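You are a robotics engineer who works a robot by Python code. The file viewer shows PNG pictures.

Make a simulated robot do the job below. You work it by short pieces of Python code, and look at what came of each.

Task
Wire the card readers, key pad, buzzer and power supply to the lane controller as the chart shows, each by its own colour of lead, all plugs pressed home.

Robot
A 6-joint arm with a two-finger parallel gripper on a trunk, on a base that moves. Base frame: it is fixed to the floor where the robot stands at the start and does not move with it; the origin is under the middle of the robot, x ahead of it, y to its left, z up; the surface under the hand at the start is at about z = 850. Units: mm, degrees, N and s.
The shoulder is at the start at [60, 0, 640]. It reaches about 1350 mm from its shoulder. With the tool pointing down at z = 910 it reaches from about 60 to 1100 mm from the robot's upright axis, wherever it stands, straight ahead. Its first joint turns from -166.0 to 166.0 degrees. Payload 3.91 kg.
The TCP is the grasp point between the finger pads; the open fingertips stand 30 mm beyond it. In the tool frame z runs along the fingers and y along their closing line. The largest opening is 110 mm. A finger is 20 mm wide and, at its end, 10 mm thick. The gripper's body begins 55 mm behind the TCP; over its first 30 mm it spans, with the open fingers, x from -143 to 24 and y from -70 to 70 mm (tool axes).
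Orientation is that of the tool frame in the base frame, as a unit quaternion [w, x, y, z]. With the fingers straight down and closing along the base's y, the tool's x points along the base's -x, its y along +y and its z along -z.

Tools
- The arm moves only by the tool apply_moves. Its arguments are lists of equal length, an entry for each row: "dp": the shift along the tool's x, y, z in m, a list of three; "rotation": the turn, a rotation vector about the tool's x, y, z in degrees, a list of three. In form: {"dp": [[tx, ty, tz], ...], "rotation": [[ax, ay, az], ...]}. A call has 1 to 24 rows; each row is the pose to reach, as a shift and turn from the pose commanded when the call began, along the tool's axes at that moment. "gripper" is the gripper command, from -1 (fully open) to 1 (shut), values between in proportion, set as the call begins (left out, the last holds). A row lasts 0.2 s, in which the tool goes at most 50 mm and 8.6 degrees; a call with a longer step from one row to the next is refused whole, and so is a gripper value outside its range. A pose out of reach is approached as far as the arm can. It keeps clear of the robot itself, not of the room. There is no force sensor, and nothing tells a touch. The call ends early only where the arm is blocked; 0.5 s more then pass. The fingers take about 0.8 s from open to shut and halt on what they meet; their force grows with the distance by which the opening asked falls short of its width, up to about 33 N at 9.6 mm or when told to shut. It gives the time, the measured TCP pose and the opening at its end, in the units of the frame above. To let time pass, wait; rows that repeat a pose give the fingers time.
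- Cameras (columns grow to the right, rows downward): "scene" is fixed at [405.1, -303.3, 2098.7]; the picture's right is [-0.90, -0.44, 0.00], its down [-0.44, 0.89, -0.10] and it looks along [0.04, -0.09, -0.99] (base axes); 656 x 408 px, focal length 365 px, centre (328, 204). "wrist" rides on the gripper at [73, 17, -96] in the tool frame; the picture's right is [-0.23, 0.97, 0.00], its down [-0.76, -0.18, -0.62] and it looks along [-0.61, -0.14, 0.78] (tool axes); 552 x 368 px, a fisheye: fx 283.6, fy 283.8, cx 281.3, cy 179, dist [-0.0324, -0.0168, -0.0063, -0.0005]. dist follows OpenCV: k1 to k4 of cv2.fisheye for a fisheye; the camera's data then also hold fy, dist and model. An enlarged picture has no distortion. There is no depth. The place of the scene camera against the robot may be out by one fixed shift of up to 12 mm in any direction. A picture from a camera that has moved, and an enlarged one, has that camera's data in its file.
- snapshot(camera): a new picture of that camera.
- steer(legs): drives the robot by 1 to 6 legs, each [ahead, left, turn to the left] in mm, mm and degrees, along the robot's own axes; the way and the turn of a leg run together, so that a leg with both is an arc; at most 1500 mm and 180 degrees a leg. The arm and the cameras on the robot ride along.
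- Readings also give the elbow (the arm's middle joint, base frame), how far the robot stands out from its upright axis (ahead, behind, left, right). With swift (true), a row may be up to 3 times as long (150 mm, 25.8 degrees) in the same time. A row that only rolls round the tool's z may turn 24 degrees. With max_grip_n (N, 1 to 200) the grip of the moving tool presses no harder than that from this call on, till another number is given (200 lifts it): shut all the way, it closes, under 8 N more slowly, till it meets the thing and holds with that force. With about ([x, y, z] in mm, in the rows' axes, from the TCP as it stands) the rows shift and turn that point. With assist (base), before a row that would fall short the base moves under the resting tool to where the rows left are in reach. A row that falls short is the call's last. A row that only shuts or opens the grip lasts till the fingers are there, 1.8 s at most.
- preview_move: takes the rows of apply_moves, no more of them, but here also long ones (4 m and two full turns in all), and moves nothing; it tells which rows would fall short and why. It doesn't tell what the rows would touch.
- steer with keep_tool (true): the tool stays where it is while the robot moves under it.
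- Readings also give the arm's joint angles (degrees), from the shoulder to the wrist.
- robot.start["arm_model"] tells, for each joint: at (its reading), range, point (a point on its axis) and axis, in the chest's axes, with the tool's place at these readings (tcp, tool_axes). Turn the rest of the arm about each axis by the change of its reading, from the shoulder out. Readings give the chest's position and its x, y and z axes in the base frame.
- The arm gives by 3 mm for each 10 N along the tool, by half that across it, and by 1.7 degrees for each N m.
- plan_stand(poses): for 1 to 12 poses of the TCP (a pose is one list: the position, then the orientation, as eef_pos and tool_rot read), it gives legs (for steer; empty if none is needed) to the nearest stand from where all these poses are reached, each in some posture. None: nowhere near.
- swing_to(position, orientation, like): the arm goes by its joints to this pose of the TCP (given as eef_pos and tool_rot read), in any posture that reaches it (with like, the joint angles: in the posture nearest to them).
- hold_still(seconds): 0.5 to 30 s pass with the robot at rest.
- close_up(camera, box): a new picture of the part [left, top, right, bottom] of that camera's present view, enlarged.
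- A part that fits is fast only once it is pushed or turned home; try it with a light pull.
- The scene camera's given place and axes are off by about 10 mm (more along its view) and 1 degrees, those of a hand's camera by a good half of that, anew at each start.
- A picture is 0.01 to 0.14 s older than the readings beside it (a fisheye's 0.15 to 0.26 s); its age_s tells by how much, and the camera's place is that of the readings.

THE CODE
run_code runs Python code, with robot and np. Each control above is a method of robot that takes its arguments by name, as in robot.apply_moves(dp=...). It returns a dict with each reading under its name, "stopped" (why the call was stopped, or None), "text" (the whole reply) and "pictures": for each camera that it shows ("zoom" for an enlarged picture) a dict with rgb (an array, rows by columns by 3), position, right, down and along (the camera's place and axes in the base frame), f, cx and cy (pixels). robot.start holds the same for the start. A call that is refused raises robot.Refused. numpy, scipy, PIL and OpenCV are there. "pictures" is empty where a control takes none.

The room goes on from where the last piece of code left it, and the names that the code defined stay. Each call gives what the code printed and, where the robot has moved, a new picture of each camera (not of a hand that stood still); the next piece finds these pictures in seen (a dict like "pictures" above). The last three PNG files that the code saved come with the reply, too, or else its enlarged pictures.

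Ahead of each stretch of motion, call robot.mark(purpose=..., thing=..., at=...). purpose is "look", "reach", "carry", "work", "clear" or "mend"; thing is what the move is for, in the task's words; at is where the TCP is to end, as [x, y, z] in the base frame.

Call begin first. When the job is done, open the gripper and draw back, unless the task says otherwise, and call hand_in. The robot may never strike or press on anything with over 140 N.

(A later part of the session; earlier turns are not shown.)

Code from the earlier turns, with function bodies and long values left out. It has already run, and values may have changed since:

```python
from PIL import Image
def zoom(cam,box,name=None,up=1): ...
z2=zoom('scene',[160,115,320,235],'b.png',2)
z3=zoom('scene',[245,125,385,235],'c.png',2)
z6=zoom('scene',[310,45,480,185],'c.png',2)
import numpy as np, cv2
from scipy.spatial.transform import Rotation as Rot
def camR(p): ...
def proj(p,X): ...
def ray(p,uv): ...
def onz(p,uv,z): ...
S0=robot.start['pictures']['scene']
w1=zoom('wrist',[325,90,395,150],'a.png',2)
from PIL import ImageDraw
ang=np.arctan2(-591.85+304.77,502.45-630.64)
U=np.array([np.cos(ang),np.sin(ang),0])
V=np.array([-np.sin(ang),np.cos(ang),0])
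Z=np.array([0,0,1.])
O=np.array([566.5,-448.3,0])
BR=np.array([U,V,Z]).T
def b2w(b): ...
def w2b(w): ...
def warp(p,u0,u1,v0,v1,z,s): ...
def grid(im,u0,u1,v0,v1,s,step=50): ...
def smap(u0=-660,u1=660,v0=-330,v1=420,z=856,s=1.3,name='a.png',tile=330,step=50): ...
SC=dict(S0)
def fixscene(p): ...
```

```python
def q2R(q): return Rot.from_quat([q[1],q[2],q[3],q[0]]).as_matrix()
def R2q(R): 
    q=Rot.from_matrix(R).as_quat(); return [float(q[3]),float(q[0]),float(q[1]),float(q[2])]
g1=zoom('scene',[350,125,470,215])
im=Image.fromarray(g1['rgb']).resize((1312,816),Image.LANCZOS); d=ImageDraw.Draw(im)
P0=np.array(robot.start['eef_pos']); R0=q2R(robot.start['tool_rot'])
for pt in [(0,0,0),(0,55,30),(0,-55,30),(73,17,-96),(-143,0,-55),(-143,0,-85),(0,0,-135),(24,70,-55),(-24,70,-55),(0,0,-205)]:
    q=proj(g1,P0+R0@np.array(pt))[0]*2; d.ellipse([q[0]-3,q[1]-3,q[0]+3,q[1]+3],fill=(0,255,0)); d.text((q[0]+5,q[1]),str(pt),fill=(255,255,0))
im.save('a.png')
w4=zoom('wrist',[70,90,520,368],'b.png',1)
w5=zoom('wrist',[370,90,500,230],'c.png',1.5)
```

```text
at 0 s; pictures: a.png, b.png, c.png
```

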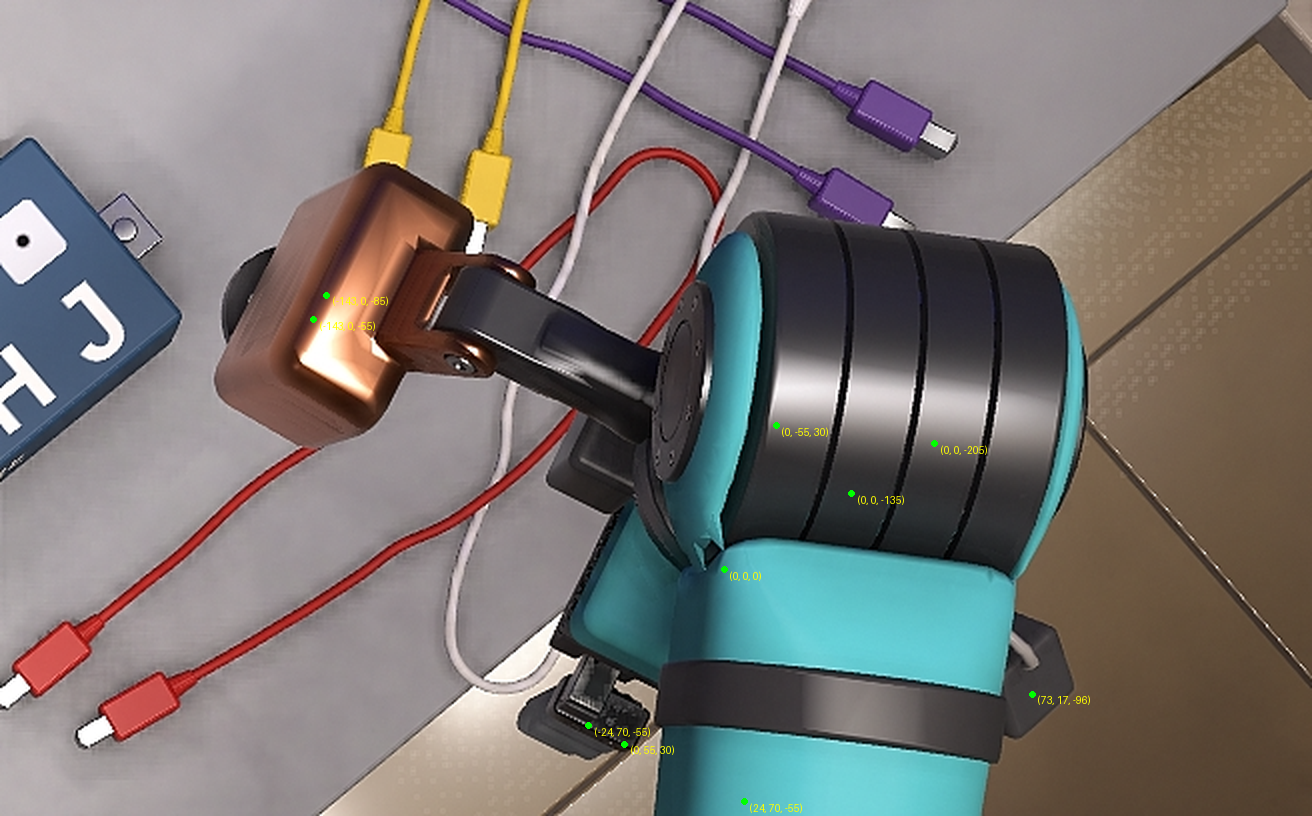

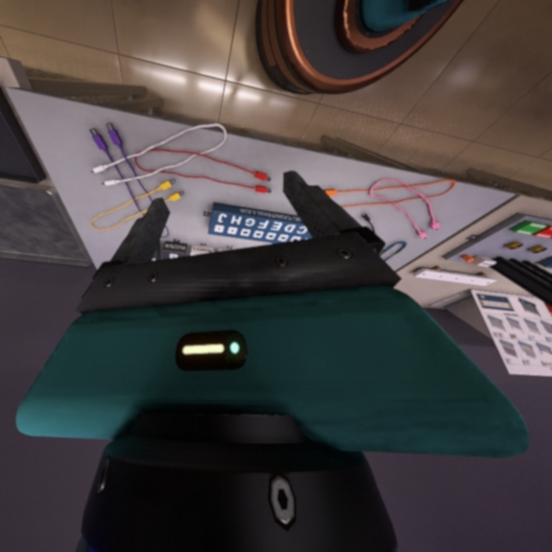

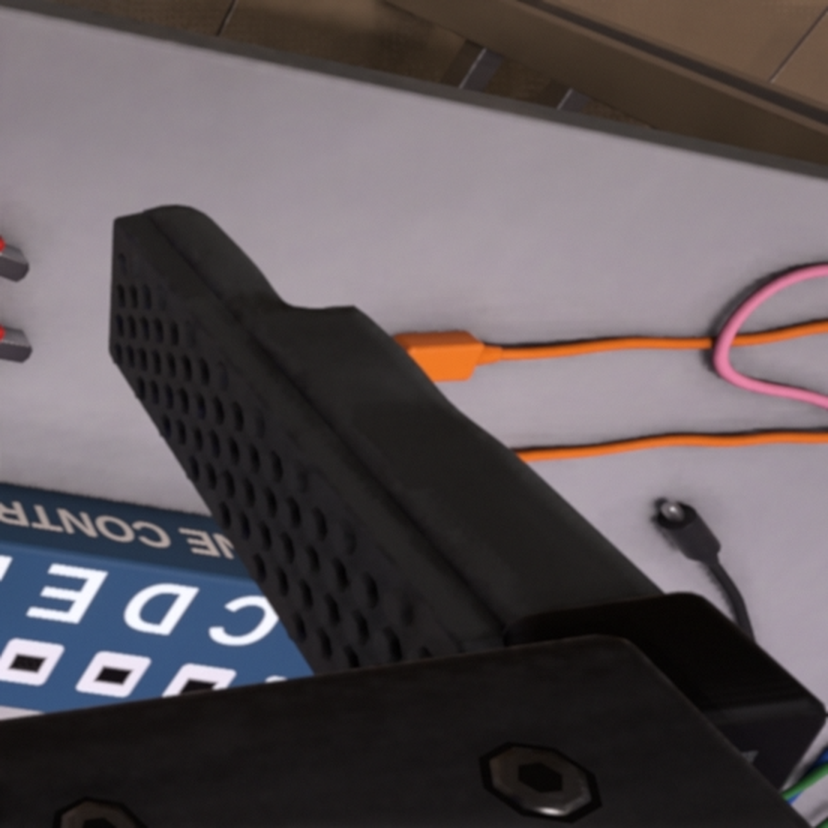

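```python
AM=robot.start['arm_model']
JI=[0,1,3,4,5,6]
CH=np.array(robot.start['chest position']); CA=np.array(robot.start['chest axes']).T
def fk(q,links=False):
    R=np.eye(3); t=np.zeros(3); pts=[]
    for i in JI:
        a=np.array(AM['axis'][i]); a=a/np.linalg.norm(a); p=np.array(AM['point'][i])
        pts.append(CH+CA@(R@p+t))
        Ri=Rot.from_rotvec(a*np.radians(q[i]-AM['at'][i])).as_matrix()
        t=t+R@(p-Ri@p); R=R@Ri
    P=CH+CA@(R@np.array(AM['tcp'])+t); Rt=CA@R@np.array(AM['tool_axes']).T
    return (P,Rt,pts) if links else (P,Rt)
from scipy.optimize import least_squares
def ik(P,R,q0):
    q0=np.array(q0,float)
    def f(x):
        q=q0.copy(); q[JI]=x; p,r=fk(q)
        return np.r_[p-P,Rot.from_matrix(r@R.T).as_rotvec()*300]
    s=least_squares(f,q0[JI],method='lm'); q=q0.copy(); q[JI]=s.x
    return q,np.linalg.norm(s.fun)
Q0=np.array(robot.start['joint angles'])
print(fk(Q0))
# tool orientation from plug frame: p = nose direction, n = plug's 'up' face when lying; mode b: s=-x, mode a: s=+x
def toolR(p,n,al,mode):
    a=np.radians(al); z=np.cos(a)*p-np.sin(a)*n; s=np.sin(a)*p+np.cos(a)*n
    x=s if mode=='a' else -s
    return np.array([x,np.cross(z,x),z]).T
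def dirb(deg): return U*np.cos(np.radians(deg))+V*np.sin(np.radians(deg))
plugs={'red':((75,-145),175),'orange':((-120,-125),12),'pink':((-500,-85),155),'black':((-250,-80),-33),'green':((-440,290),87),'blue':((-540,290),100),'yellow':((300,-75),215),'purple':((435,-180),-70),'white':((460,-90),25)}
def path_ik(poses,q):
    out=[]
    for P,R in poses:
        q,e=ik(P,R,q); out.append((q,e))
    return out
def interp(P0,R0,P1,R1,n=8):
    rv=Rot.from_matrix(R1@R0.T).as_rotvec()
    return [(P0+(P1-P0)*t,Rot.from_rotvec(rv*t).as_matrix()@R0) for t in np.linspace(0,1,n+1)[1:]]
def solve(P,R):
    az=np.degrees(np.arctan2(-(P[1]-CH[1]),P[0]-CH[0]))
    best=None
    for j7 in (-120,0,120):
        q,e=ik(P,R,[az,20,0,90,0,60,j7]); q[6]=(q[6]+180)%360-180; q[4]=(q[4]+180)%360-180
        if best is None or e<best[1]-1e-3: best=(q,e)
    return best
for mode,al in (('b',38),('a',55)):
    print(mode)
    for k,(uv,a) in plugs.items():
        R=toolR(dirb(a),Z,al,mode); G=b2w([*uv,857]); q,e=solve(G-R[:,2]*25,R); print(' grasp',k,q.round(0),round(e,1))
    for k,uvz in dict(K=(-378,153,915),r3=(-94,153,915),r6=(187,153,915),P=(373,153,915),A=(-157,0,900),J=(157,0,900)).items():
        for side in (0,180,-90):
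            R=toolR(-Z,dirb(side),al,mode); G=b2w(uvz); q,e=solve(G-R[:,2]*25,R); print(' ins',k,side,q.round(0),round(e,1))
```

```text
(array([ 248.95, -535.98, 1125.76]), array([[-1.,  0.,  0.],
       [ 0.,  1., -0.],
       [-0., -0., -1.]]))
b
 grasp red [  67.   11.    0.  106.   39.   98. -136.] 0.0
 grasp orange [ 13.  -5.   0. 125. -56.  71. 114.] 0.0
 grasp pink [  9.  -4.   0. 124.  65.  41. -95.] 0.0
 grasp black [  7.  14.   0. 103. -32. 105. 143.] 0.0
 grasp green [  6.  23.   0.  90. -45.  23.  56.] 0.0
 grasp blue [  2.  25.   0.  87. -30.  19.  36.] 0.0
 grasp yellow [  68.   37.    0.   67.   11.  127. -167.] 0.0
 grasp purple [ 66.  29.   0.  81. -45.  98. 123.] 0.0
 grasp white [ 70.  13.   0. 104. -50.  19.  61.] 0.0
 ins K 0 [22. 21.  0. 82. 39. 78. 84.] 0.0
 ins K 180 [  2.  27.   0.  73. -35.  95. -67.] 0.0
 ins K -90 [   9.   10.    0.   98.  -15.   36. -156.] 0.0
 ins r3 0 [42. 25.  0. 77. 36. 91. 69.] 0.0
 ins r3 180 [ 22.  21.   0.  82. -39.  81. -80.] 0.0
 ins r3 -90 [ 33.   8.   0. 100.  10.  35. 164.] 0.0
 ins r6 0 [ 58.  39.   0.  53.  33. 108.  61.] 0.0
 ins r6 180 [ 41.  25.   0.  77. -39.  70. -97.] 0.0
 ins r6 -90 [ 55.  18.   0.  87.  27.  45. 135.] 0.0
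 ins P 0 [ 66.  62.   0.   9.  37. 128.  66.] 20.2
 ins P 180 [  53.   33.    0.   64.  -36.   67. -109.] 0.0
 ins P -90 [ 65.  29.   0.  70.  30.  54. 127.] 0.0
 ins A 0 [ 40.   9.   0. 100.  36.  84.  66.] 0.0
 ins A 180 [ 16.   7.   0. 102. -38.  80. -71.] 0.0
 ins A -90 [ 29.  -7.   0. 118.   6.  31. 171.] 0.0
 ins J 0 [ 62.  23.   0.  81.  30. 100.  51.] 0.0
 ins J 180 [ 43.  10.   0.  99. -41.  64. -92.] 0.0
 ins J -90 [ 60.   4.   0. 106.  32.  42. 125.] 0.0
a
 grasp red [ 64.   7.   0. 107.  28.  88.  49.] 0.0
 grasp orange [ 19.  -6.   0. 121. -39.  66. -80.] 0.0
 grasp pink [  5.  -3.   0. 118.  36.  45. 113.] 0.0
 grasp black [ 10.   9.   0. 105. -23.  93. -39.] 0.0
 grasp green [   7.   26.    0.   80.  -17.   42. -151.] 0.0
 grasp blue [   3.   28.    0.   76.  -10.   41. -163.] 0.0
 grasp yellow [ 67.  31.   0.  72.   7. 111.  12.] 0.0
 grasp purple [ 69.  26.   0.  81. -31.  90. -61.] 0.0
 grasp white [  71.   16.    0.   95.  -17.   37. -152.] 0.0
 ins K 0 [  25.   22.    0.   86.   56.   81. -106.] 0.0
 ins K 180 [ -0.  30.   0.  74. -49. 101. 116.] 0.0
 ins K -90 [   8.    7.    0.  107.  133.  -18. -125.] 0.0
 ins r3 0 [  45.   27.    0.   78.   51.   97. -114.] 0.0
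 ins r3 180 [ 18.  22.   0.  86. -55.  84. 108.] 0.0
 ins r3 -90 [ 34.   5.   0. 109.  36.  14. -41.] 0.0
 ins r6 0 [  60.   43.    0.   52.   47.  116. -116.] 0.0
 ins r6 180 [ 38.  24.   0.  83. -58.  69.  96.] 0.0
 ins r6 -90 [ 57.  15.   0.  96.  57.  32. -73.] 0.0
 ins P 0 [  68.   65.    0.    9.   56.  132. -103.] 30.8
 ins P 180 [ 50.  31.   0.  72. -57.  61.  86.] 0.0
 ins P -90 [ 67.  26.   0.  80.  55.  43. -75.] 0.0
 ins A 0 [  44.   12.    0.  102.   50.   91. -121.] 0.0
 ins A 180 [ 12.  10.   0. 105. -53.  86. 117.] 0.0
 ins A -90 [ 30.  -9.   0. 126.  28.  10. -31.] 0.0
 ins J 0 [  64.   27.    0.   80.   42.  110. -129.] 0.0
 ins J 180 [ 39.  10.   0. 104. 119. -65. -77.] 0.0
 ins J -90 [ 62.   2.   0. 114.  65.  34. -85.] 0.0
at 0 s; pictures: none, as the robot has not moved
```

```python
ports='ABCDEFGHJ'; devs=['K','1','2','3','4','5','6','Z','P']
SOCK={}
for i,k in enumerate(ports): SOCK[k]=b2w([-157.2+39.3*i,0,885])
for i,k in enumerate(devs): SOCK[k]=b2w([-378+93.9*i,153.5,897])
def patch(p,C,ex,ey,hw,hh,s):
    a,b=np.meshgrid((np.arange(int(2*hw*s))+.5)/s-hw,hh-(np.arange(int(2*hh*s))+.5)/s)
    X=C+a.ravel()[:,None]*ex+b.ravel()[:,None]*ey
    q=proj(p,X).astype(np.float32).reshape(a.shape+(2,))
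    return cv2.remap(p['rgb'],q[...,0]-.5,q[...,1]-.5,cv2.INTER_CUBIC)
LAST={'scene':S0,'wrist':robot.start['pictures']['wrist']}
def zoom_at(cam,X,half):
    p=LAST[cam]; X=np.asarray(X,float)
    d=X-p['position']; d/=np.linalg.norm(d); e1=np.cross(d,p['down']); e1/=np.linalg.norm(e1); e2=np.cross(d,e1)
    q=proj(p,[X+half*e1,X-half*e1,X+half*e2,X-half*e2]); h,w=p['rgb'].shape[:2]
    box=[float(max(0,q[:,0].min())),float(max(0,q[:,1].min())),float(min(w,q[:,0].max())),float(min(h,q[:,1].max()))]
    return zoom(cam,box)
def sheet(ims,name,cols=6,labels=None):
    h=max(i.shape[0] for i in ims); w=max(i.shape[1] for i in ims); rows=(len(ims)+cols-1)//cols
    out=Image.new('RGB',(min(cols,len(ims))*(w+4),rows*(h+4))); d=ImageDraw.Draw(out)
    for i,im in enumerate(ims):
        out.paste(Image.fromarray(im),((i%cols)*(w+4),(i//cols)*(h+4)))
        if labels: d.text(((i%cols)*(w+4)+3,(i//cols)*(h+4)+3),str(labels[i]),fill=(255,0,0))
    out.save(name)
def find_hole(p,C,s=6,hw=20):
    C=np.array(C,float)
    for it in range(2):
        im=patch(p,C,U,V,hw,hw,s); g=cv2.GaussianBlur(im.astype(np.float32).mean(2),(0,0),1)
        n=g.shape[0]; c0=g[n//5:-n//5,n//5:-n//5]
        lo=np.percentile(c0,0.7); hi=np.percentile(c0,70); 
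        m=(g<lo+0.4*(hi-lo)).astype(np.uint8)
        k,lab,st,cen=cv2.connectedComponentsWithStats(m)
        best=None
        for j in range(1,k):
            x,y,w,h,a=st[j]
            if x==0 or y==0 or x+w==n or y+h==n or a<6*s*s or a>170*s*s: continue
            dd=np.hypot(*(cen[j]+.5-n/2))
            if best is None or dd<best[0]: best=(dd,j)
        if best is None: return None,im,None
        j=best[1]; c=cen[j]+.5
        C=C+U*(c[0]-n/2)/s-V*(c[1]-n/2)/s
    im=im.copy(); cv2.circle(im,(int(c[0]),int(c[1])),2,(0,255,0),-1)
    return C,im,(st[j][2]/s,st[j][3]/s,st[j][4]/s/s)
OBS=[]  # (view id, key, ray in camera frame)
VIEWS={}
def add_view(vid,cam,keys,name=None,fix=lambda p:p,half=28):
    ims=[];labs=[]; VIEWS[vid]=dict(cam=cam,pos=LAST[cam]['position'].copy(),R=camR(LAST[cam]))
    for k in keys:
        try: p=zoom_at(cam,SOCK[k],half)
        except Exception as e: print(k,e); continue
        p=fix(p)
        C,im,sz=find_hole(p,SOCK[k]); ims.append(im); labs.append(k)
        if C is None: print(k,'none'); continue
        d=(C-p['position'])@camR(p); d/=np.linalg.norm(d)
        OBS.append((vid,k,d)); print(k,w2b(C),np.round(sz,1))
    if name: sheet(ims,name,6,labs)
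add_view('S','scene',list(ports)+devs,'a.png',half=60)
```

```text
A [-157.32   -0.15  885.  ] [13.7  5.8 78.3]
B [-117.74    0.01  885.  ] [ 13.3   9.2 121.5]
C [-78.4  -0.2 885. ] [ 13.3   9.3 121.6]
D [-38.98  -0.13 885.  ] [ 13.3   9.2 120.9]
E [  0.32  -0.16 885.  ] [ 13.3   9.2 120.6]
F [ 39.66  -0.29 885.  ] [ 13.3   9.3 119.4]
G [ 79.1   -0.16 885.  ] [ 13.3   9.3 118.6]
H [118.23  -0.33 885.  ] [ 6.7  6.7 34.1]
J [157.46  -0.34 885.  ] [ 4.7  4.5 16.6]
K [-377.91  154.02  897.  ] [13.3  5.7 75. ]
1 [-283.1  154.   897. ] [ 13.    9.  116.9]
2 [-188.7   153.66  897.  ] [ 13.    9.2 116.9]
3 [-94.46 153.45 897.  ] [ 13.    9.  116.8]
4 [ -0.38 153.17 897.  ] [ 13.    9.  116.8]
5 [ 93.52 152.99 897.  ] [ 13.    9.  116.8]
6 [187.23 152.67 897.  ] [ 13.    9.  116.7]
Z [280.92 152.69 897.  ] [ 4.5  4.3 15.5]
P [374.25 152.38 897.  ] [ 6.7  6.5 32.6]
at 0 s; pictures: a.png
```

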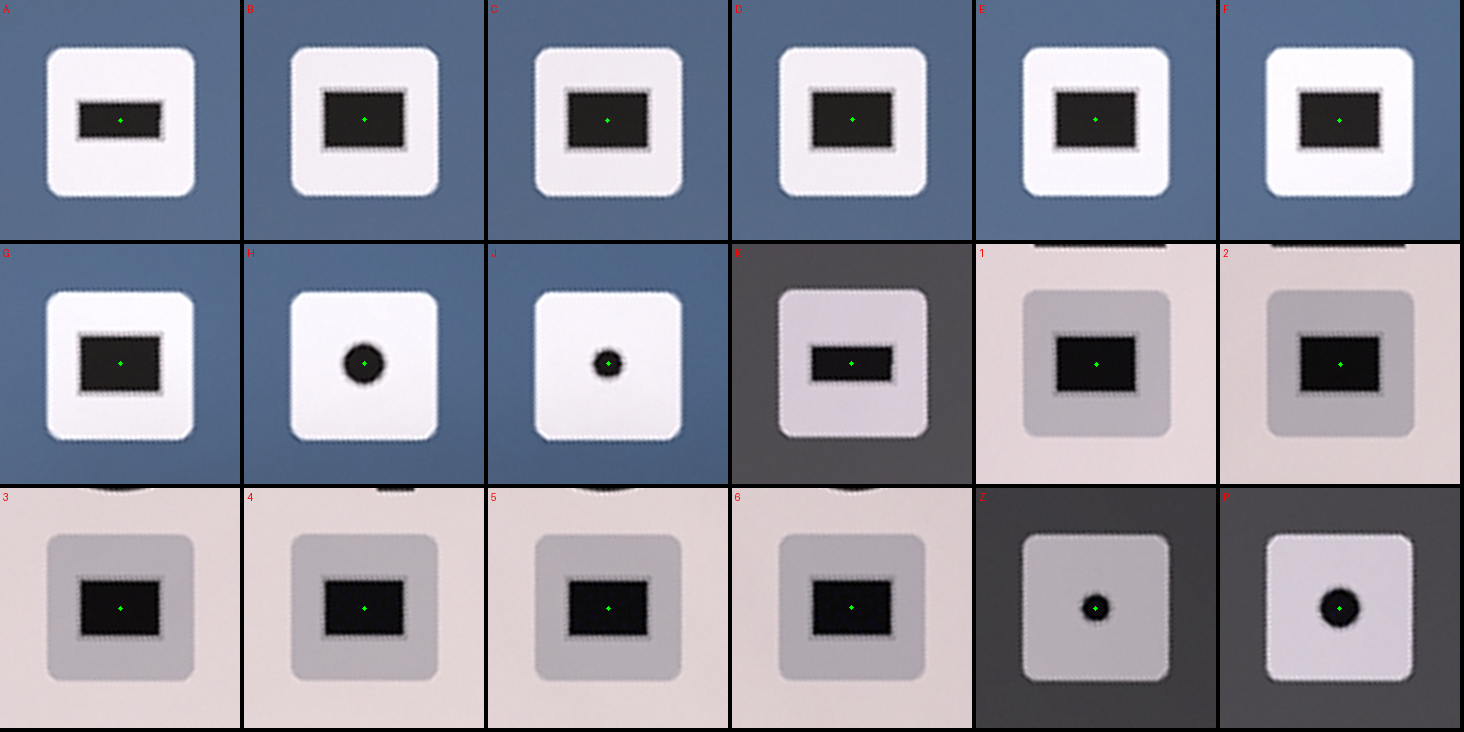

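```python
ims=[]
for k in 'JHGFEZ':
    p=zoom_at('wrist',SOCK[k],40); ims.append(patch(p,SOCK[k],U,V,40,40,4))
sheet(ims,'a.png',3,list('JHGFEZ'))
ims=[]
for cam in ('scene','wrist'):
    C=b2w([70,-145,864]); p=zoom_at(cam,C,60); ims.append(np.array(grid(patch(p,C,U,V,50,40,8),20,120,-185,-105,8,10)))
sheet(ims,'b.png',2)
```

```text
at 0 s; pictures: a.png, b.png
```

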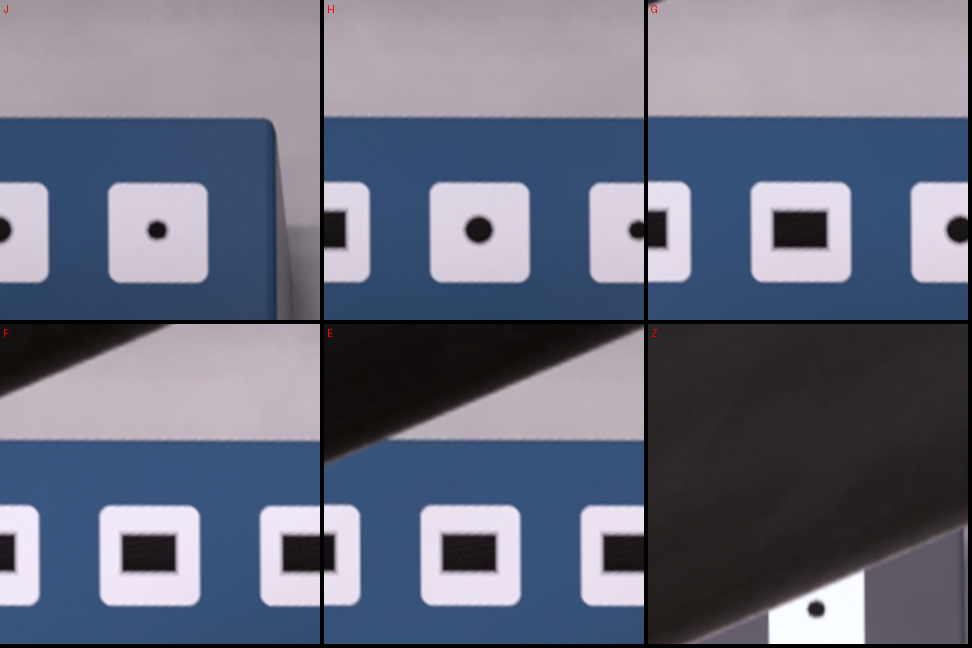

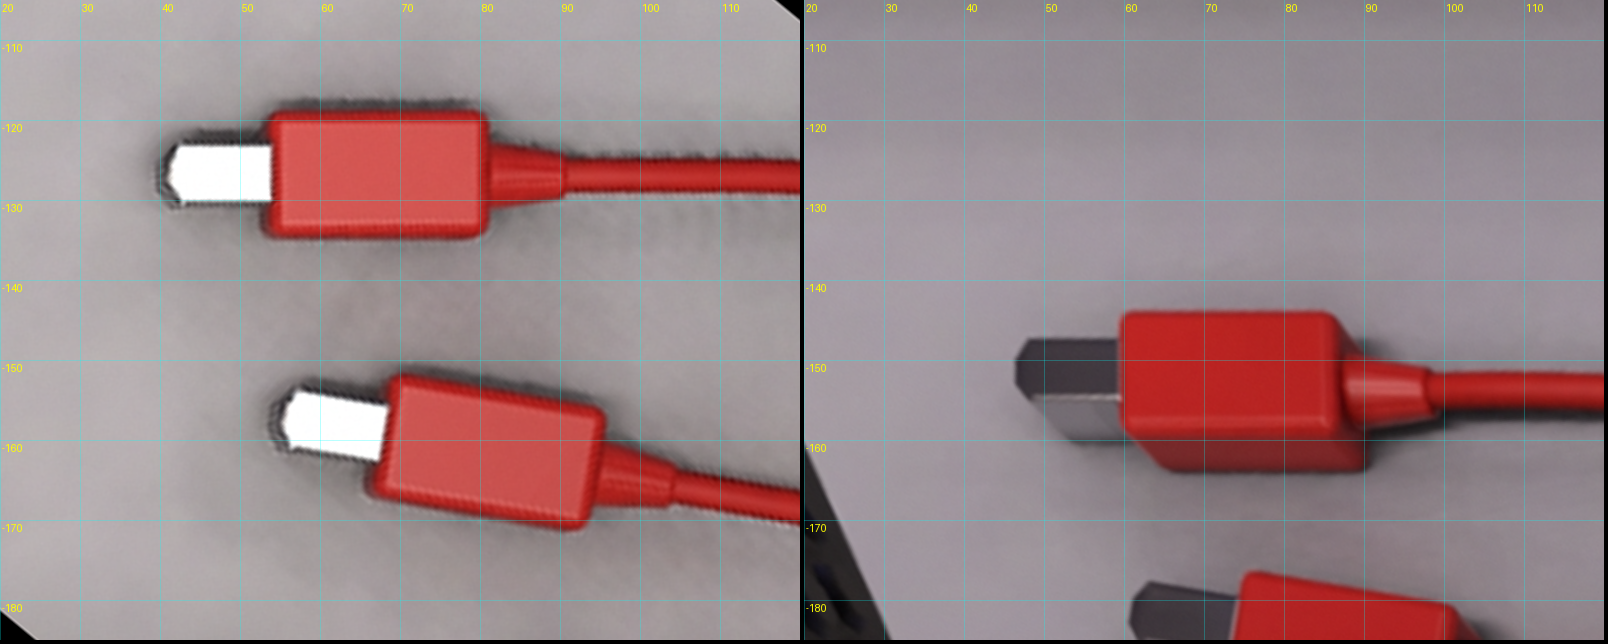

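```python
W0=LAST['wrist']
p=zoom('wrist',[80,20,310,210])
im,m=warp(p,150,580,-300,120,853,3); grid(im,150,580,-300,120,3).save('a.png')
smap(-600,-380,-60,180,854,4,'b.png',tile=240)
smap(-450,-170,-260,-110,854,4,'c.png',tile=280);
```

```text
at 0 s; pictures: a.png, b.png, c.png
```

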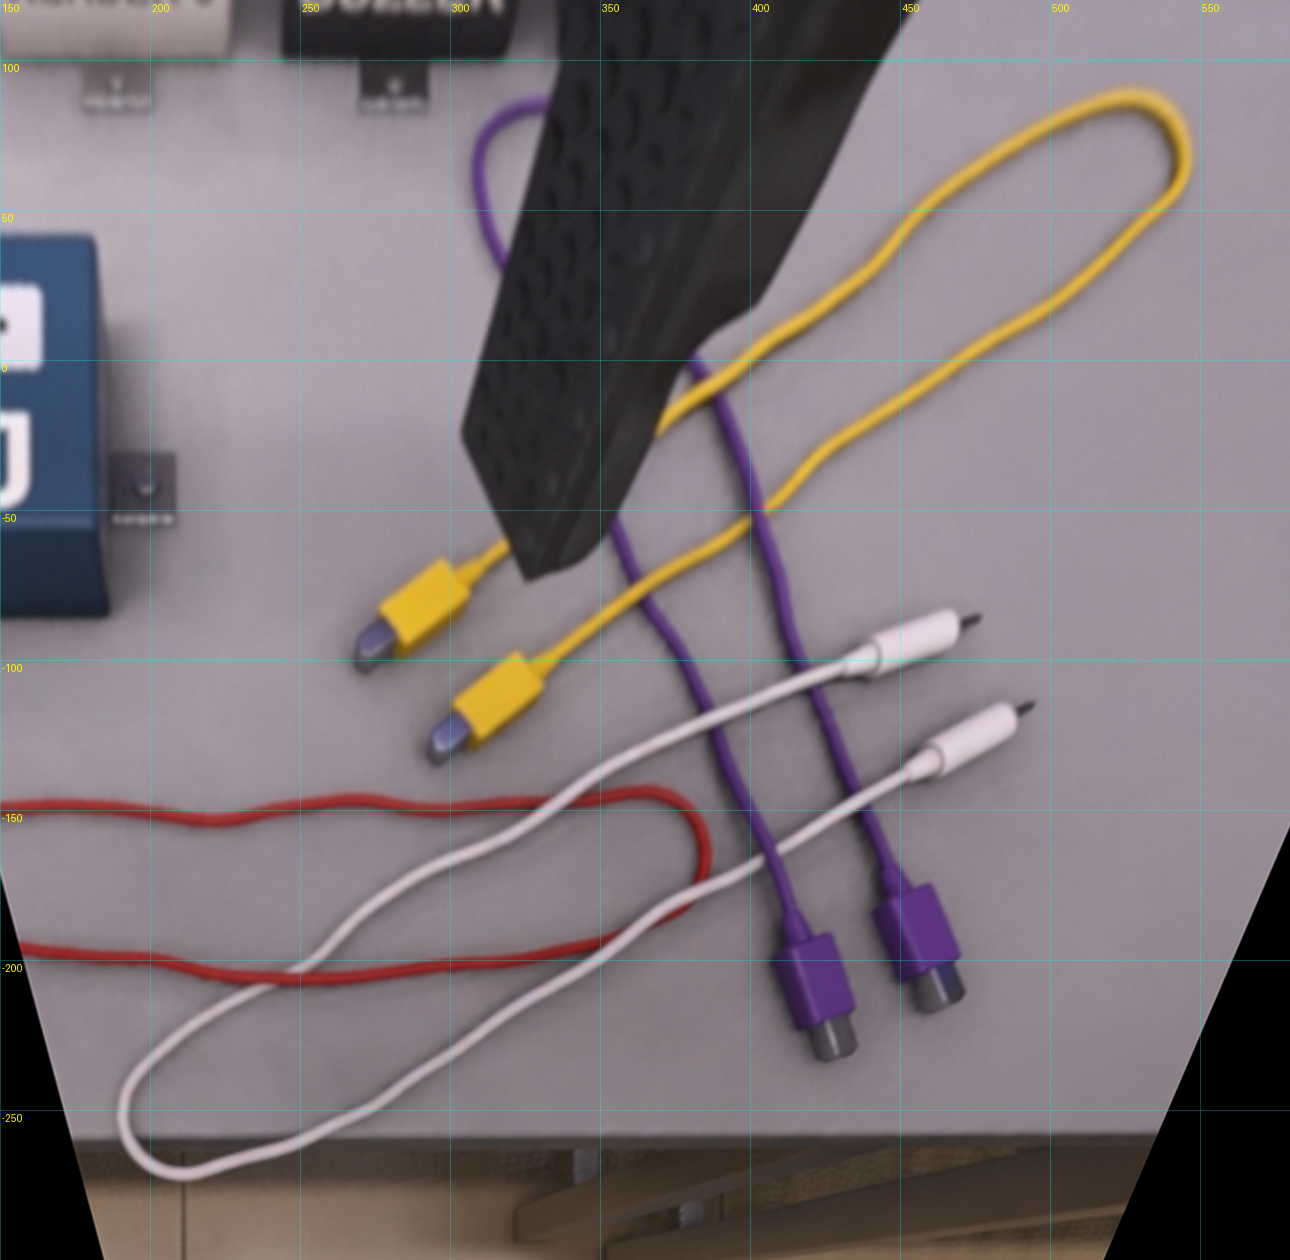

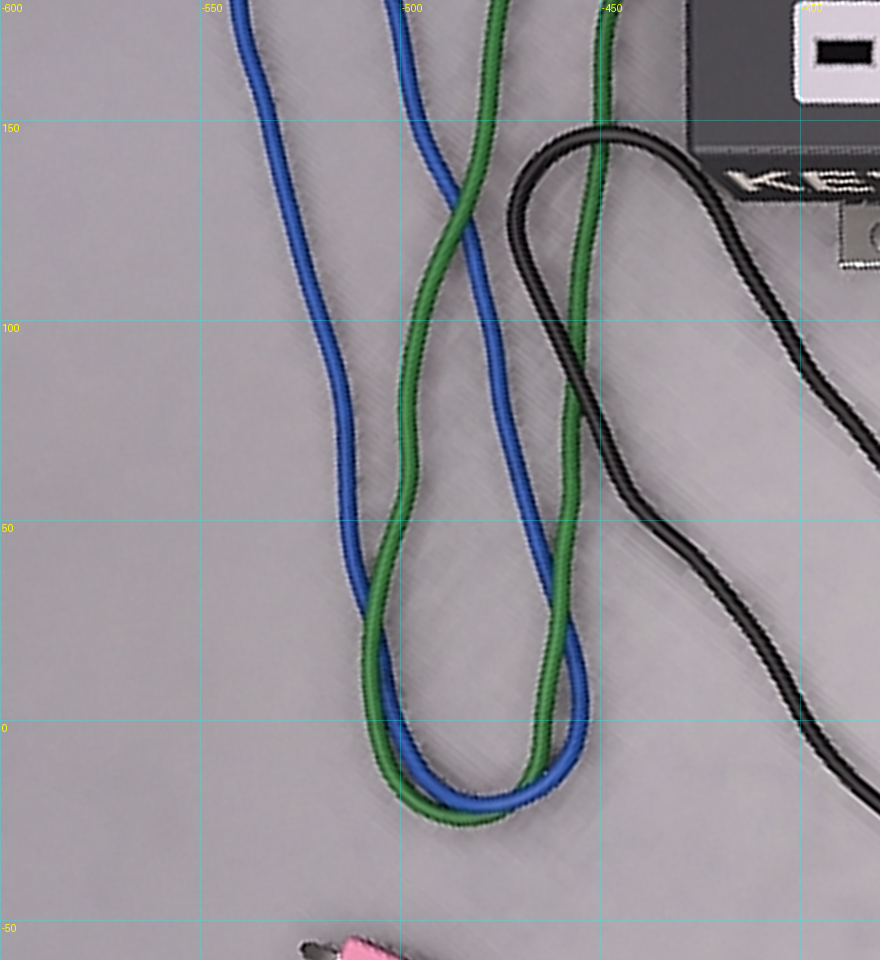

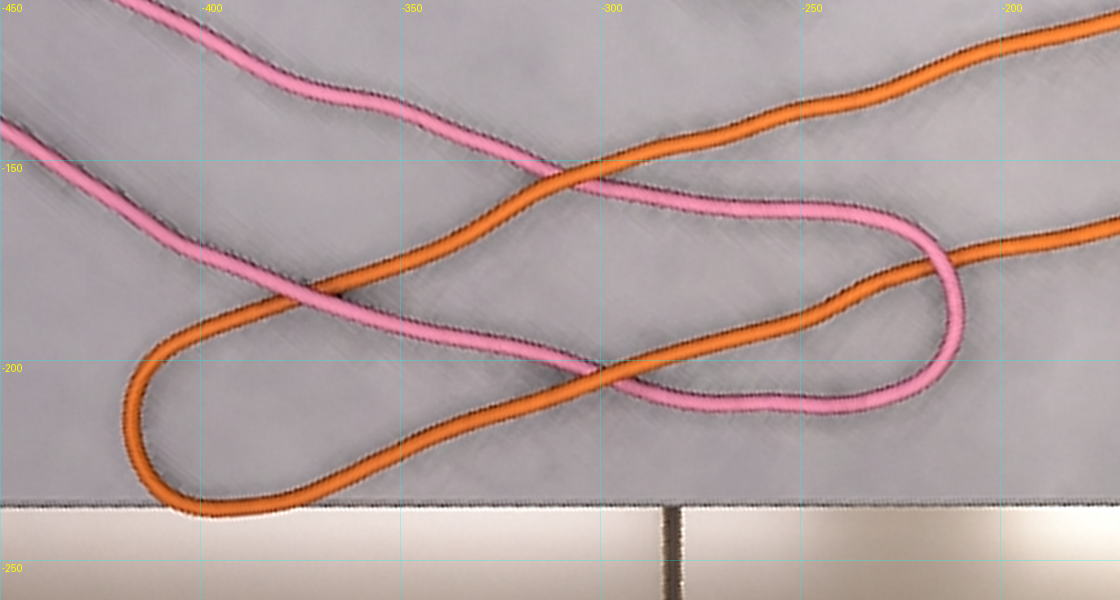

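```python
def edge1(prof,s,c0,w):
    g=np.abs(np.gradient(prof)); i0=int((c0-w)*s); i1=int((c0+w)*s)
    i=i0+np.argmax(g[i0:i1]); lo=max(i-int(.8*s),0); hi=i+int(.8*s)+1
    ww=np.maximum(g[lo:hi]-0.3*g[i],0); return ((ww*np.arange(lo,hi)).sum()/ww.sum()+.5)/s, g[i]*s
def find_collar(p,C,s=8,hw=18):
    C=np.array(C,float)
    for it in range(2):
        im=patch(p,C,U,V,hw,hw,s); g=cv2.GaussianBlur(im.astype(np.float32).mean(2),(0,0),1); n=g.shape[0]
        sl=slice(n//2-8*s,n//2+8*s)
        pu=np.median(g[sl,:],0); pv=np.median(g[:,sl],1)
        l,a=edge1(pu,s,hw-12.5,2.6); r,b=edge1(pu,s,hw+12.5,2.6); t,c=edge1(pv,s,hw-12.5,2.6); bo,d=edge1(pv,s,hw+12.5,2.6)
        C=C+U*((l+r)/2-hw)-V*((t+bo)/2-hw)
    im=im.copy(); cv2.rectangle(im,(int(l*s),int(t*s)),(int(r*s),int(bo*s)),(0,255,0),1)
    return C,im,(r-l,bo-t,min(a,b,c,d))
OBS=[];VIEWS={}
def add_view(vid,cam,keys,name=None,fix=lambda p:p,half=34,off=np.zeros(3),hole=True,quiet=False):
    global OBS
    OBS=[o for o in OBS if o[0]!=vid]
    ims=[];labs=[]; VIEWS[vid]=dict(cam=cam,pos=LAST[cam]['position'].copy(),R=camR(LAST[cam]))
    L=fix(LAST[cam]); h,w=L['rgb'].shape[:2]
    for k in keys:
        X=SOCK[k]+off; q=proj(L,X)[0]
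        if not(15<q[0]<w-15 and 10<q[1]<h-10): continue
        keep=LAST[cam]; LAST[cam]=L
        try: p=fix(zoom_at(cam,X,half))
        except Exception as e: print(k,e); continue
        finally: LAST[cam]=keep
        C=X
        if hole:
            C,im,sz=find_hole(p,X)
            if C is None: continue
        try: C,im,sz=find_collar(p,C)
        except Exception as e: continue
        ok=abs(sz[0]-25)<1.3 and abs(sz[1]-25)<1.5 and sz[2]>8
        ims.append(cv2.resize(im,(200,200),interpolation=cv2.INTER_AREA)); labs.append(k+(' ok' if ok else ' BAD'))
        if not ok: continue
        d=(C-p['position'])@camR(p); d/=np.linalg.norm(d)
        OBS.append((vid,k,d))
        if not quiet: print(k,w2b(C),np.round(sz,1))
    if name and ims: sheet(ims,name,6,labs)
add_view('S','scene',list(ports)+devs,'a.png',half=60)
add_view('w0','wrist',list('JHGFE'),'b.png',off=-17*V)

# ---- motion helpers
CMD=[np.array(robot.start['eef_pos'],float),np.diag([-1.,1,-1])]
ST=dict(robot.start); GRIP=[-1.]
def note(r):
    global ST
    ST=r
    for k,p in (r.get('pictures') or {}).items():
        if k in LAST: LAST[k]=p
    P=np.array(r['eef_pos']); R=q2R(r['tool_rot'])
    print('t',r['t'],'tcp',w2b(P),'err',(P-CMD[0])@BR,'rot',np.degrees(Rot.from_matrix(R@CMD[1].T).as_rotvec())@BR,'gap',r['finger_gap'],'q',r['joint angles'],'STOP '+str(r['stopped']) if r['stopped'] else '')
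def rows_for(poses):
    P0,R0=CMD
    return [((P-P0)@R0/1000).tolist() for P,R in poses],[np.degrees(Rot.from_matrix(R0.T@R).as_rotvec()).tolist() for P,R in poses]
def gcmd(gap): return float(np.clip(1-gap/55.,-1,1))
def run(poses,gap=None,**kw):
    for i in range(0,len(poses),24):
        ch=poses[i:i+24]; dp,ro=rows_for(ch); a=dict(dp=dp,rotation=ro); a.update(kw)
        if gap is not None: a['gripper']=gcmd(gap)
        r=robot.apply_moves(**a)
        CMD[0]=ch[-1][0].copy(); CMD[1]=ch[-1][1].copy()
        note(r)
        if r['stopped']: print(r['text']); break
    return r
from scipy.interpolate import PchipInterpolator
from scipy.spatial.transform import RotationSpline
GZ=25.
def plan(ways,vmax=42.,wmax=7.5,start=None,ease=True):
    """smooth path through way points (TCP,R); interpolates the fingertip point"""
    W=[tuple(start or CMD)]+list(ways)
    G=np.array([P+R[:,2]*GZ for P,R in W]); Rs=Rot.from_matrix([R for P,R in W])
    d=[max(np.linalg.norm(G[i+1]-G[i])/vmax,np.degrees((Rs[i+1]*Rs[i].inv()).magnitude())/wmax,1e-3) for i in range(len(W)-1)]
    t=np.r_[0,np.cumsum(d)]; tt=np.linspace(0,t[-1],400)
    if len(W)==2:
        g=G[0]+(G[1]-G[0])*(tt/t[-1])[:,None]; rr=Rot.from_rotvec((Rs[1]*Rs[0].inv()).as_rotvec()*(tt/t[-1])[:,None])*Rs[0]
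    else:
        g=PchipInterpolator(t,G@BR)(tt)@BR.T
        qs=Rs.as_quat()
        for i in range(1,len(qs)):
            if qs[i]@qs[i-1]<0: qs[i]*=-1
        rr=Rot.from_quat(PchipInterpolator(t,qs)(tt))
    M=rr.as_matrix(); P=g-M[:,:,2]*GZ
    c=np.r_[0,np.cumsum(np.maximum(np.linalg.norm(np.diff(P,axis=0),axis=1)/vmax,np.degrees((rr[1:]*rr[:-1].inv()).magnitude())/wmax)+1e-9)]
    L=c[-1]; n=max(1,int(np.ceil(L+(1.0 if (ease and L>1) else 0))))
    w=np.ones(n)
    if ease and n>=3: w[0]=w[-1]=.5
    s=np.cumsum(w)/w.sum()*L; idx=np.clip(np.searchsorted(c,s-1e-9),0,399); idx[-1]=399
    return [(P[i],M[i]) for i in idx]
def check(poses,q=None):
    q=np.array(ST['joint angles'] if q is None else q,float); Q=[]
    for P,R in poses:
        q,e=ik(P,R,q); Q.append(np.r_[q,e])
    Q=np.array(Q); print('qmin',Q.min(0).round(0),'qmax',Q.max(0).round(0),'maxstep',np.abs(np.diff(np.vstack([np.r_[ST['joint angles'],0],Q]),axis=0)).max(0).round(0)); return Q
def pose_G(Gb,R,back=0): return (b2w(Gb)-R[:,2]*(GZ+back),R)
Rw=toolR(dirb(21),Z,45,'b'); pre=pose_G([453,-95,857],Rw,110)
ps=plan([pre]); check(ps); print(len(ps),w2b(pre[0]))
```

```text
A [-157.18   -0.45  885.  ] [ 24.5  24.8 229.9]
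B [-117.62   -0.36  885.  ] [ 24.5  24.7 227.3]
C [-78.24  -0.49 885.  ] [ 24.5  24.7 222.5]
D [-38.86  -0.51 885.  ] [ 24.5  24.7 225.5]
E [  0.42  -0.54 885.  ] [ 24.3  24.7 192.4]
F [ 39.67  -0.59 885.  ] [ 24.5  24.7 195.5]
G [ 79.08  -0.48 885.  ] [ 24.4  24.7 198.4]
H [118.25  -0.67 885.  ] [ 24.4  24.7 201.2]
J [157.5   -0.68 885.  ] [ 24.4  24.7 200.5]
K [-377.7   154.12  897.  ] [ 24.7  24.6 215.5]
1 [-282.96  154.05  897.  ] [24.6 24.5 61.3]
2 [-188.59  153.73  897.  ] [24.6 24.5 59.5]
3 [-94.36 153.51 897.  ] [24.5 24.5 61.3]
4 [ -0.29 153.27 897.  ] [24.5 24.5 61.2]
5 [ 93.56 153.04 897.  ] [24.5 24.4 62.6]
6 [187.24 152.78 897.  ] [24.4 24.4 60. ]
Z [280.92 152.75 897.  ] [ 24.3  24.3 187.8]
P [374.19 152.45 897.  ] [ 24.3  24.4 219.5]
J [156.75 -18.22 885.  ] [ 24.8  24.9 153.4]
H [116.85 -18.13 885.  ] [ 24.9  25.  147.3]
G [ 76.85 -18.03 885.  ] [ 25.   25.  153.9]
F [ 36.75 -17.94 885.  ] [ 25.1  25.  150.5]
E [ -3.36 -17.84 885.  ] [ 24.9  25.1 148.4]
qmin [ 67.  -2.   0.  87. -33.  34. -67.   0.] qmax [ 72.   5.   0. 103.   3.  93.  48.   0.] maxstep [ 1.  1.  0.  2.  8.  5. 14.  0.]
15 [ 363.88 -129.21  952.46]
at 0 s; pictures: a.png, b.png
```

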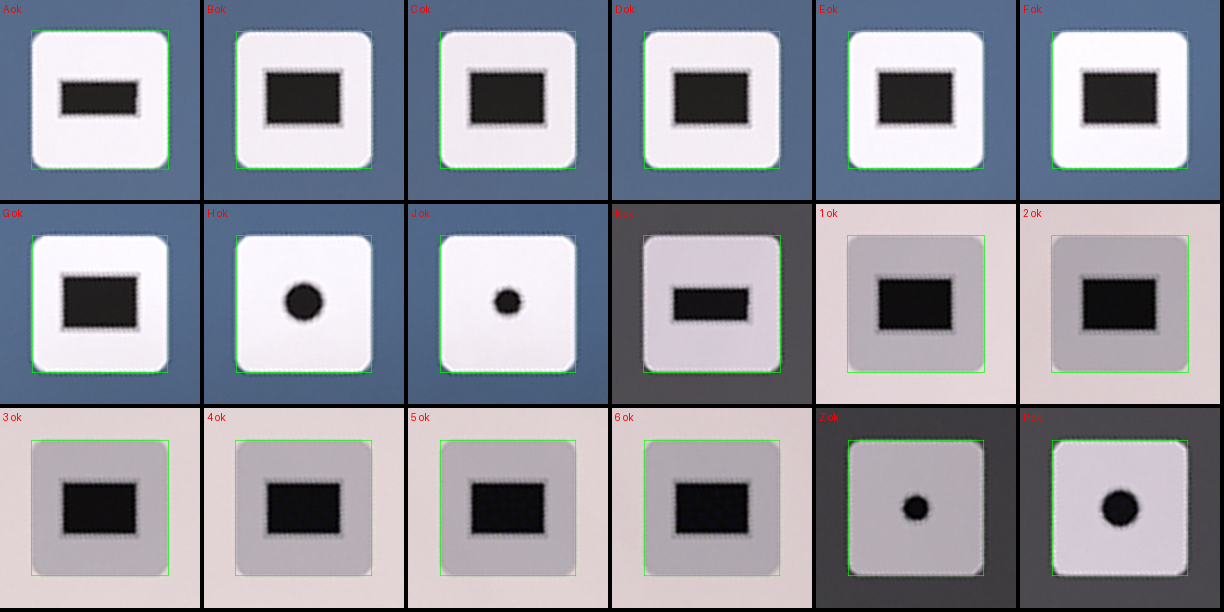

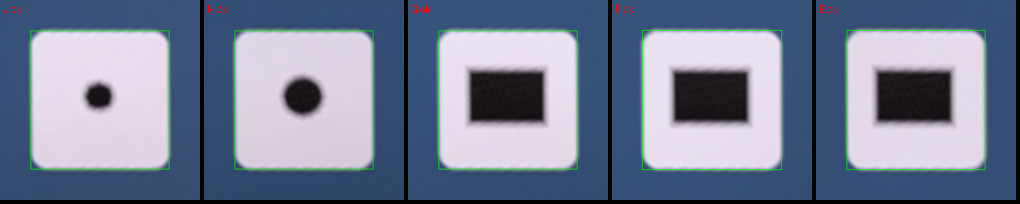

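```python
robot.mark(purpose='reach',thing='white lead, first plug',at=[float(x) for x in pre[0]])
r=run(ps[:6],gap=70)
print({k:v for k,v in LAST['wrist'].items() if k!='rgb'})
Rt=q2R(r['tool_rot']); print('cam in tool',(LAST['wrist']['position']-np.array(r['eef_pos']))@Rt, (LAST['wrist']['position']-CMD[0])@CMD[1])
```

```text
t 2.6 tcp [ 271.39 -208.24 1060.  ] err [-0.68 -1.52  2.4 ] rot [-0.04  0.13  0.19] gap 69.9 q [72.5, -2.0, 0.0, 94.7, 3.2, 68.0, -38.4] 
{'position': array([ 180. , -522.6, 1219.1]), 'right': array([0.23, 0.97, 0.  ]), 'down': array([ 0.76, -0.18,  0.62]), 'along': array([ 0.61, -0.14, -0.78]), 'f': 283.6, 'cx': 281.3, 'cy': 179.0, 'fy': 283.8, 'dist': array([-0.03, -0.02, -0.01, -0.  ]), 'model': 'fisheye', 'age_s': 0.216}
cam in tool [  69.06   -4.51 -188.99] [  69.78   -5.33 -191.81]
at 3 s; pictures: scene, wrist
```

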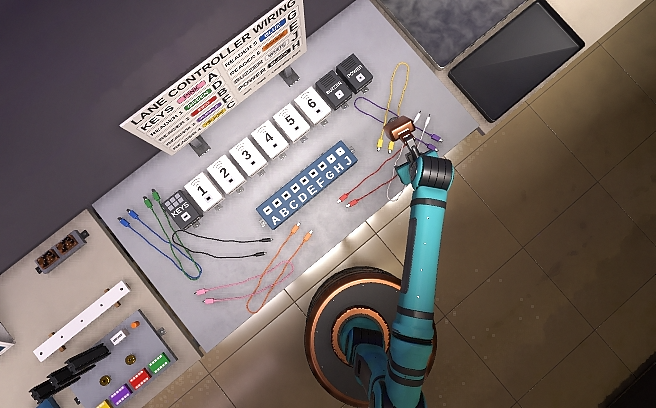

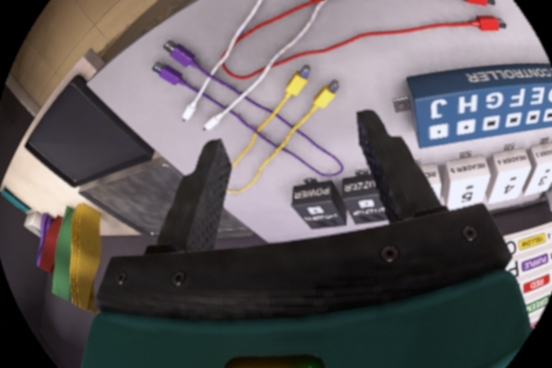

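```python
def snap(cams=('wrist',)):
    for c in cams:
        r=robot.snapshot(camera=c); LAST[c]=r['pictures'][c]
    return r
r=snap(); print(r['text']); print(r.keys())
for p in (seen['wrist'],LAST['wrist']):
    print(p['position'],(p['position']-np.array(ST['eef_pos']))@q2R(ST['tool_rot']),(p['position']-CMD[0])@CMD[1])
    print(np.round(CMD[1].T@camR(p),4).tolist())
print(np.round(np.diag([-1.,1,-1]).T@camR(W0),4).tolist())
print(ST['text'])
add_view('w1','wrist',list(ports)+devs,'a.png',off=-18*V)
```

```text
taken
dict_keys(['stopped', 'text', 'taken', 'pictures'])
[ 203.3 -532.5 1124.9] [ 72.48  16.16 -93.73] [ 73.31  15.63 -96.61]
[[-0.2233, -0.7622, -0.6076], [0.9747, -0.1746, -0.1392], [0.0, -0.6233, 0.782]]
[ 203.3 -532.5 1124.9] [ 72.48  16.16 -93.73] [ 73.31  15.63 -96.61]
[[-0.2233, -0.7622, -0.6076], [0.9747, -0.1746, -0.1392], [0.0, -0.6233, 0.782]]
[[-0.2265, -0.7631, -0.6053], [0.974, -0.1782, -0.1399], [-0.0011, -0.6213, 0.7836]]
t: 2.6
eef_pos: [265.7, -611.2, 1060.0]
tool_rot: [0.116, 0.294, 0.941, -0.121]
finger_gap: 69.9
joint angles: [72.5, -2.0, 0.0, 94.7, 3.2, 68.0, -38.4]
elbow: [68.3, -25.1, 1233.8]
joints allow a turn about the tool's z of: [210.0, -130.0]
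robot x, y, heading: [-0.2, -0.0, 0.1]
stands out: [393.0, 305.0, 305.0, 697.0]
chest position: [61.1, -1.0, 639.6]
chest axes: [[1.0, 0.0, -0.0015], [0.0, 1.0, 0.0018], [0.0015, -0.0018, 1.0]]
E [ -5.77 -10.01 885.  ] [ 25.5  25.9 136.7]
F [ 35.27 -10.02 885.  ] [ 25.6  25.8 156.6]
G [ 76.19  -9.84 885.  ] [ 25.5  25.8 160.1]
H [117.1   -9.89 885.  ] [ 25.4  25.7 162.6]
J [157.79  -9.7  885.  ] [ 25.3  25.6 171.1]
4 [  3.44 131.04 897.  ] [24.6 24.4 30. ]
5 [ 97.48 130.7  897.  ] [24.4 24.3 26.5]
Z [283.73 130.16 897.  ] [ 24.2  24.4 111. ]
P [375.96 129.92 897.  ] [24.1 24.4 84.3]
at 3 s; pictures: a.png
```

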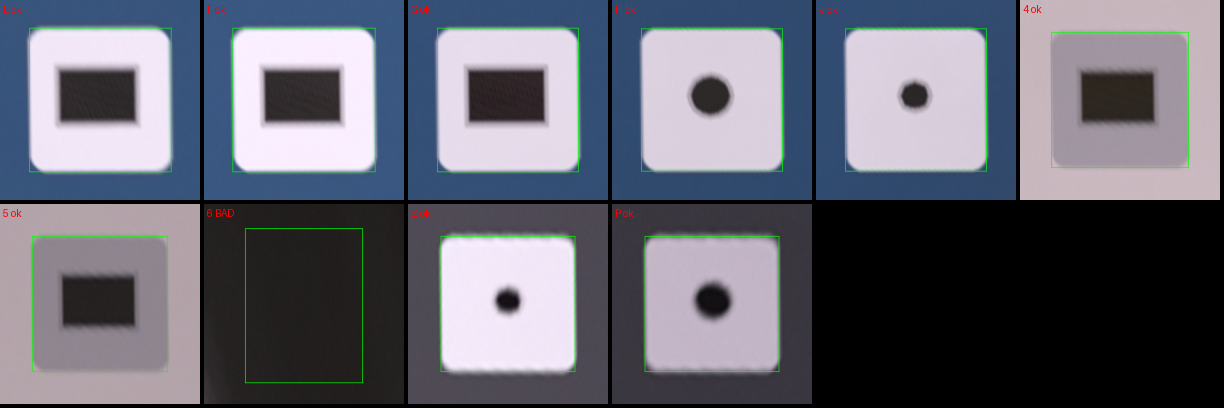

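```python
MOUNT=np.array([73.,17,-96]); 
RM=np.diag([-1.,1,-1]).T@camR(W0)
LOG=[]
def logpose():
    p=LAST['wrist']; LOG.append((CMD[0].copy(),CMD[1].copy(),np.array(ST['eef_pos']),q2R(ST['tool_rot']),p['position'].copy(),camR(p)))
    Rt=q2R(ST['tool_rot']); Pc=p['position']-Rt@MOUNT
    print('  tcp(cam)-cmd',(Pc-CMD[0])@BR,' eef-cmd',(np.array(ST['eef_pos'])-CMD[0])@BR,' cam in tool',(p['position']-np.array(ST['eef_pos']))@Rt)
logpose()
r=run(ps[6:10],gap=45); snap(); logpose()
add_view('w2','wrist',list(ports)+devs,'a.png',off=-14*V)
```

```text
tcp(cam)-cmd [ 0.69 -0.62  0.54]  eef-cmd [-0.68 -1.52  2.4 ]  cam in tool [ 72.48  16.16 -93.73]
t 4.0 tcp [ 314.8  -174.73 1009.7 ] err [-0.38 -2.83  1.34] rot [-0.31 -0.02  0.17] gap 44.7 q [70.8, -0.5, 0.0, 100.2, -4.7, 48.1, -7.4] 
  tcp(cam)-cmd [ 0.64 -1.22  1.27]  eef-cmd [-0.38 -2.83  1.34]  cam in tool [ 71.4   17.24 -95.  ]
6 [197.02 133.75 897.  ] [24.2 24.7 23.1]
Z [290.04 134.28 897.  ] [ 24.3  25.1 109. ]
P [382.96 134.44 897.  ] [24.3 25.1 86.1]
at 4 s; pictures: scene, wrist, a.png
```

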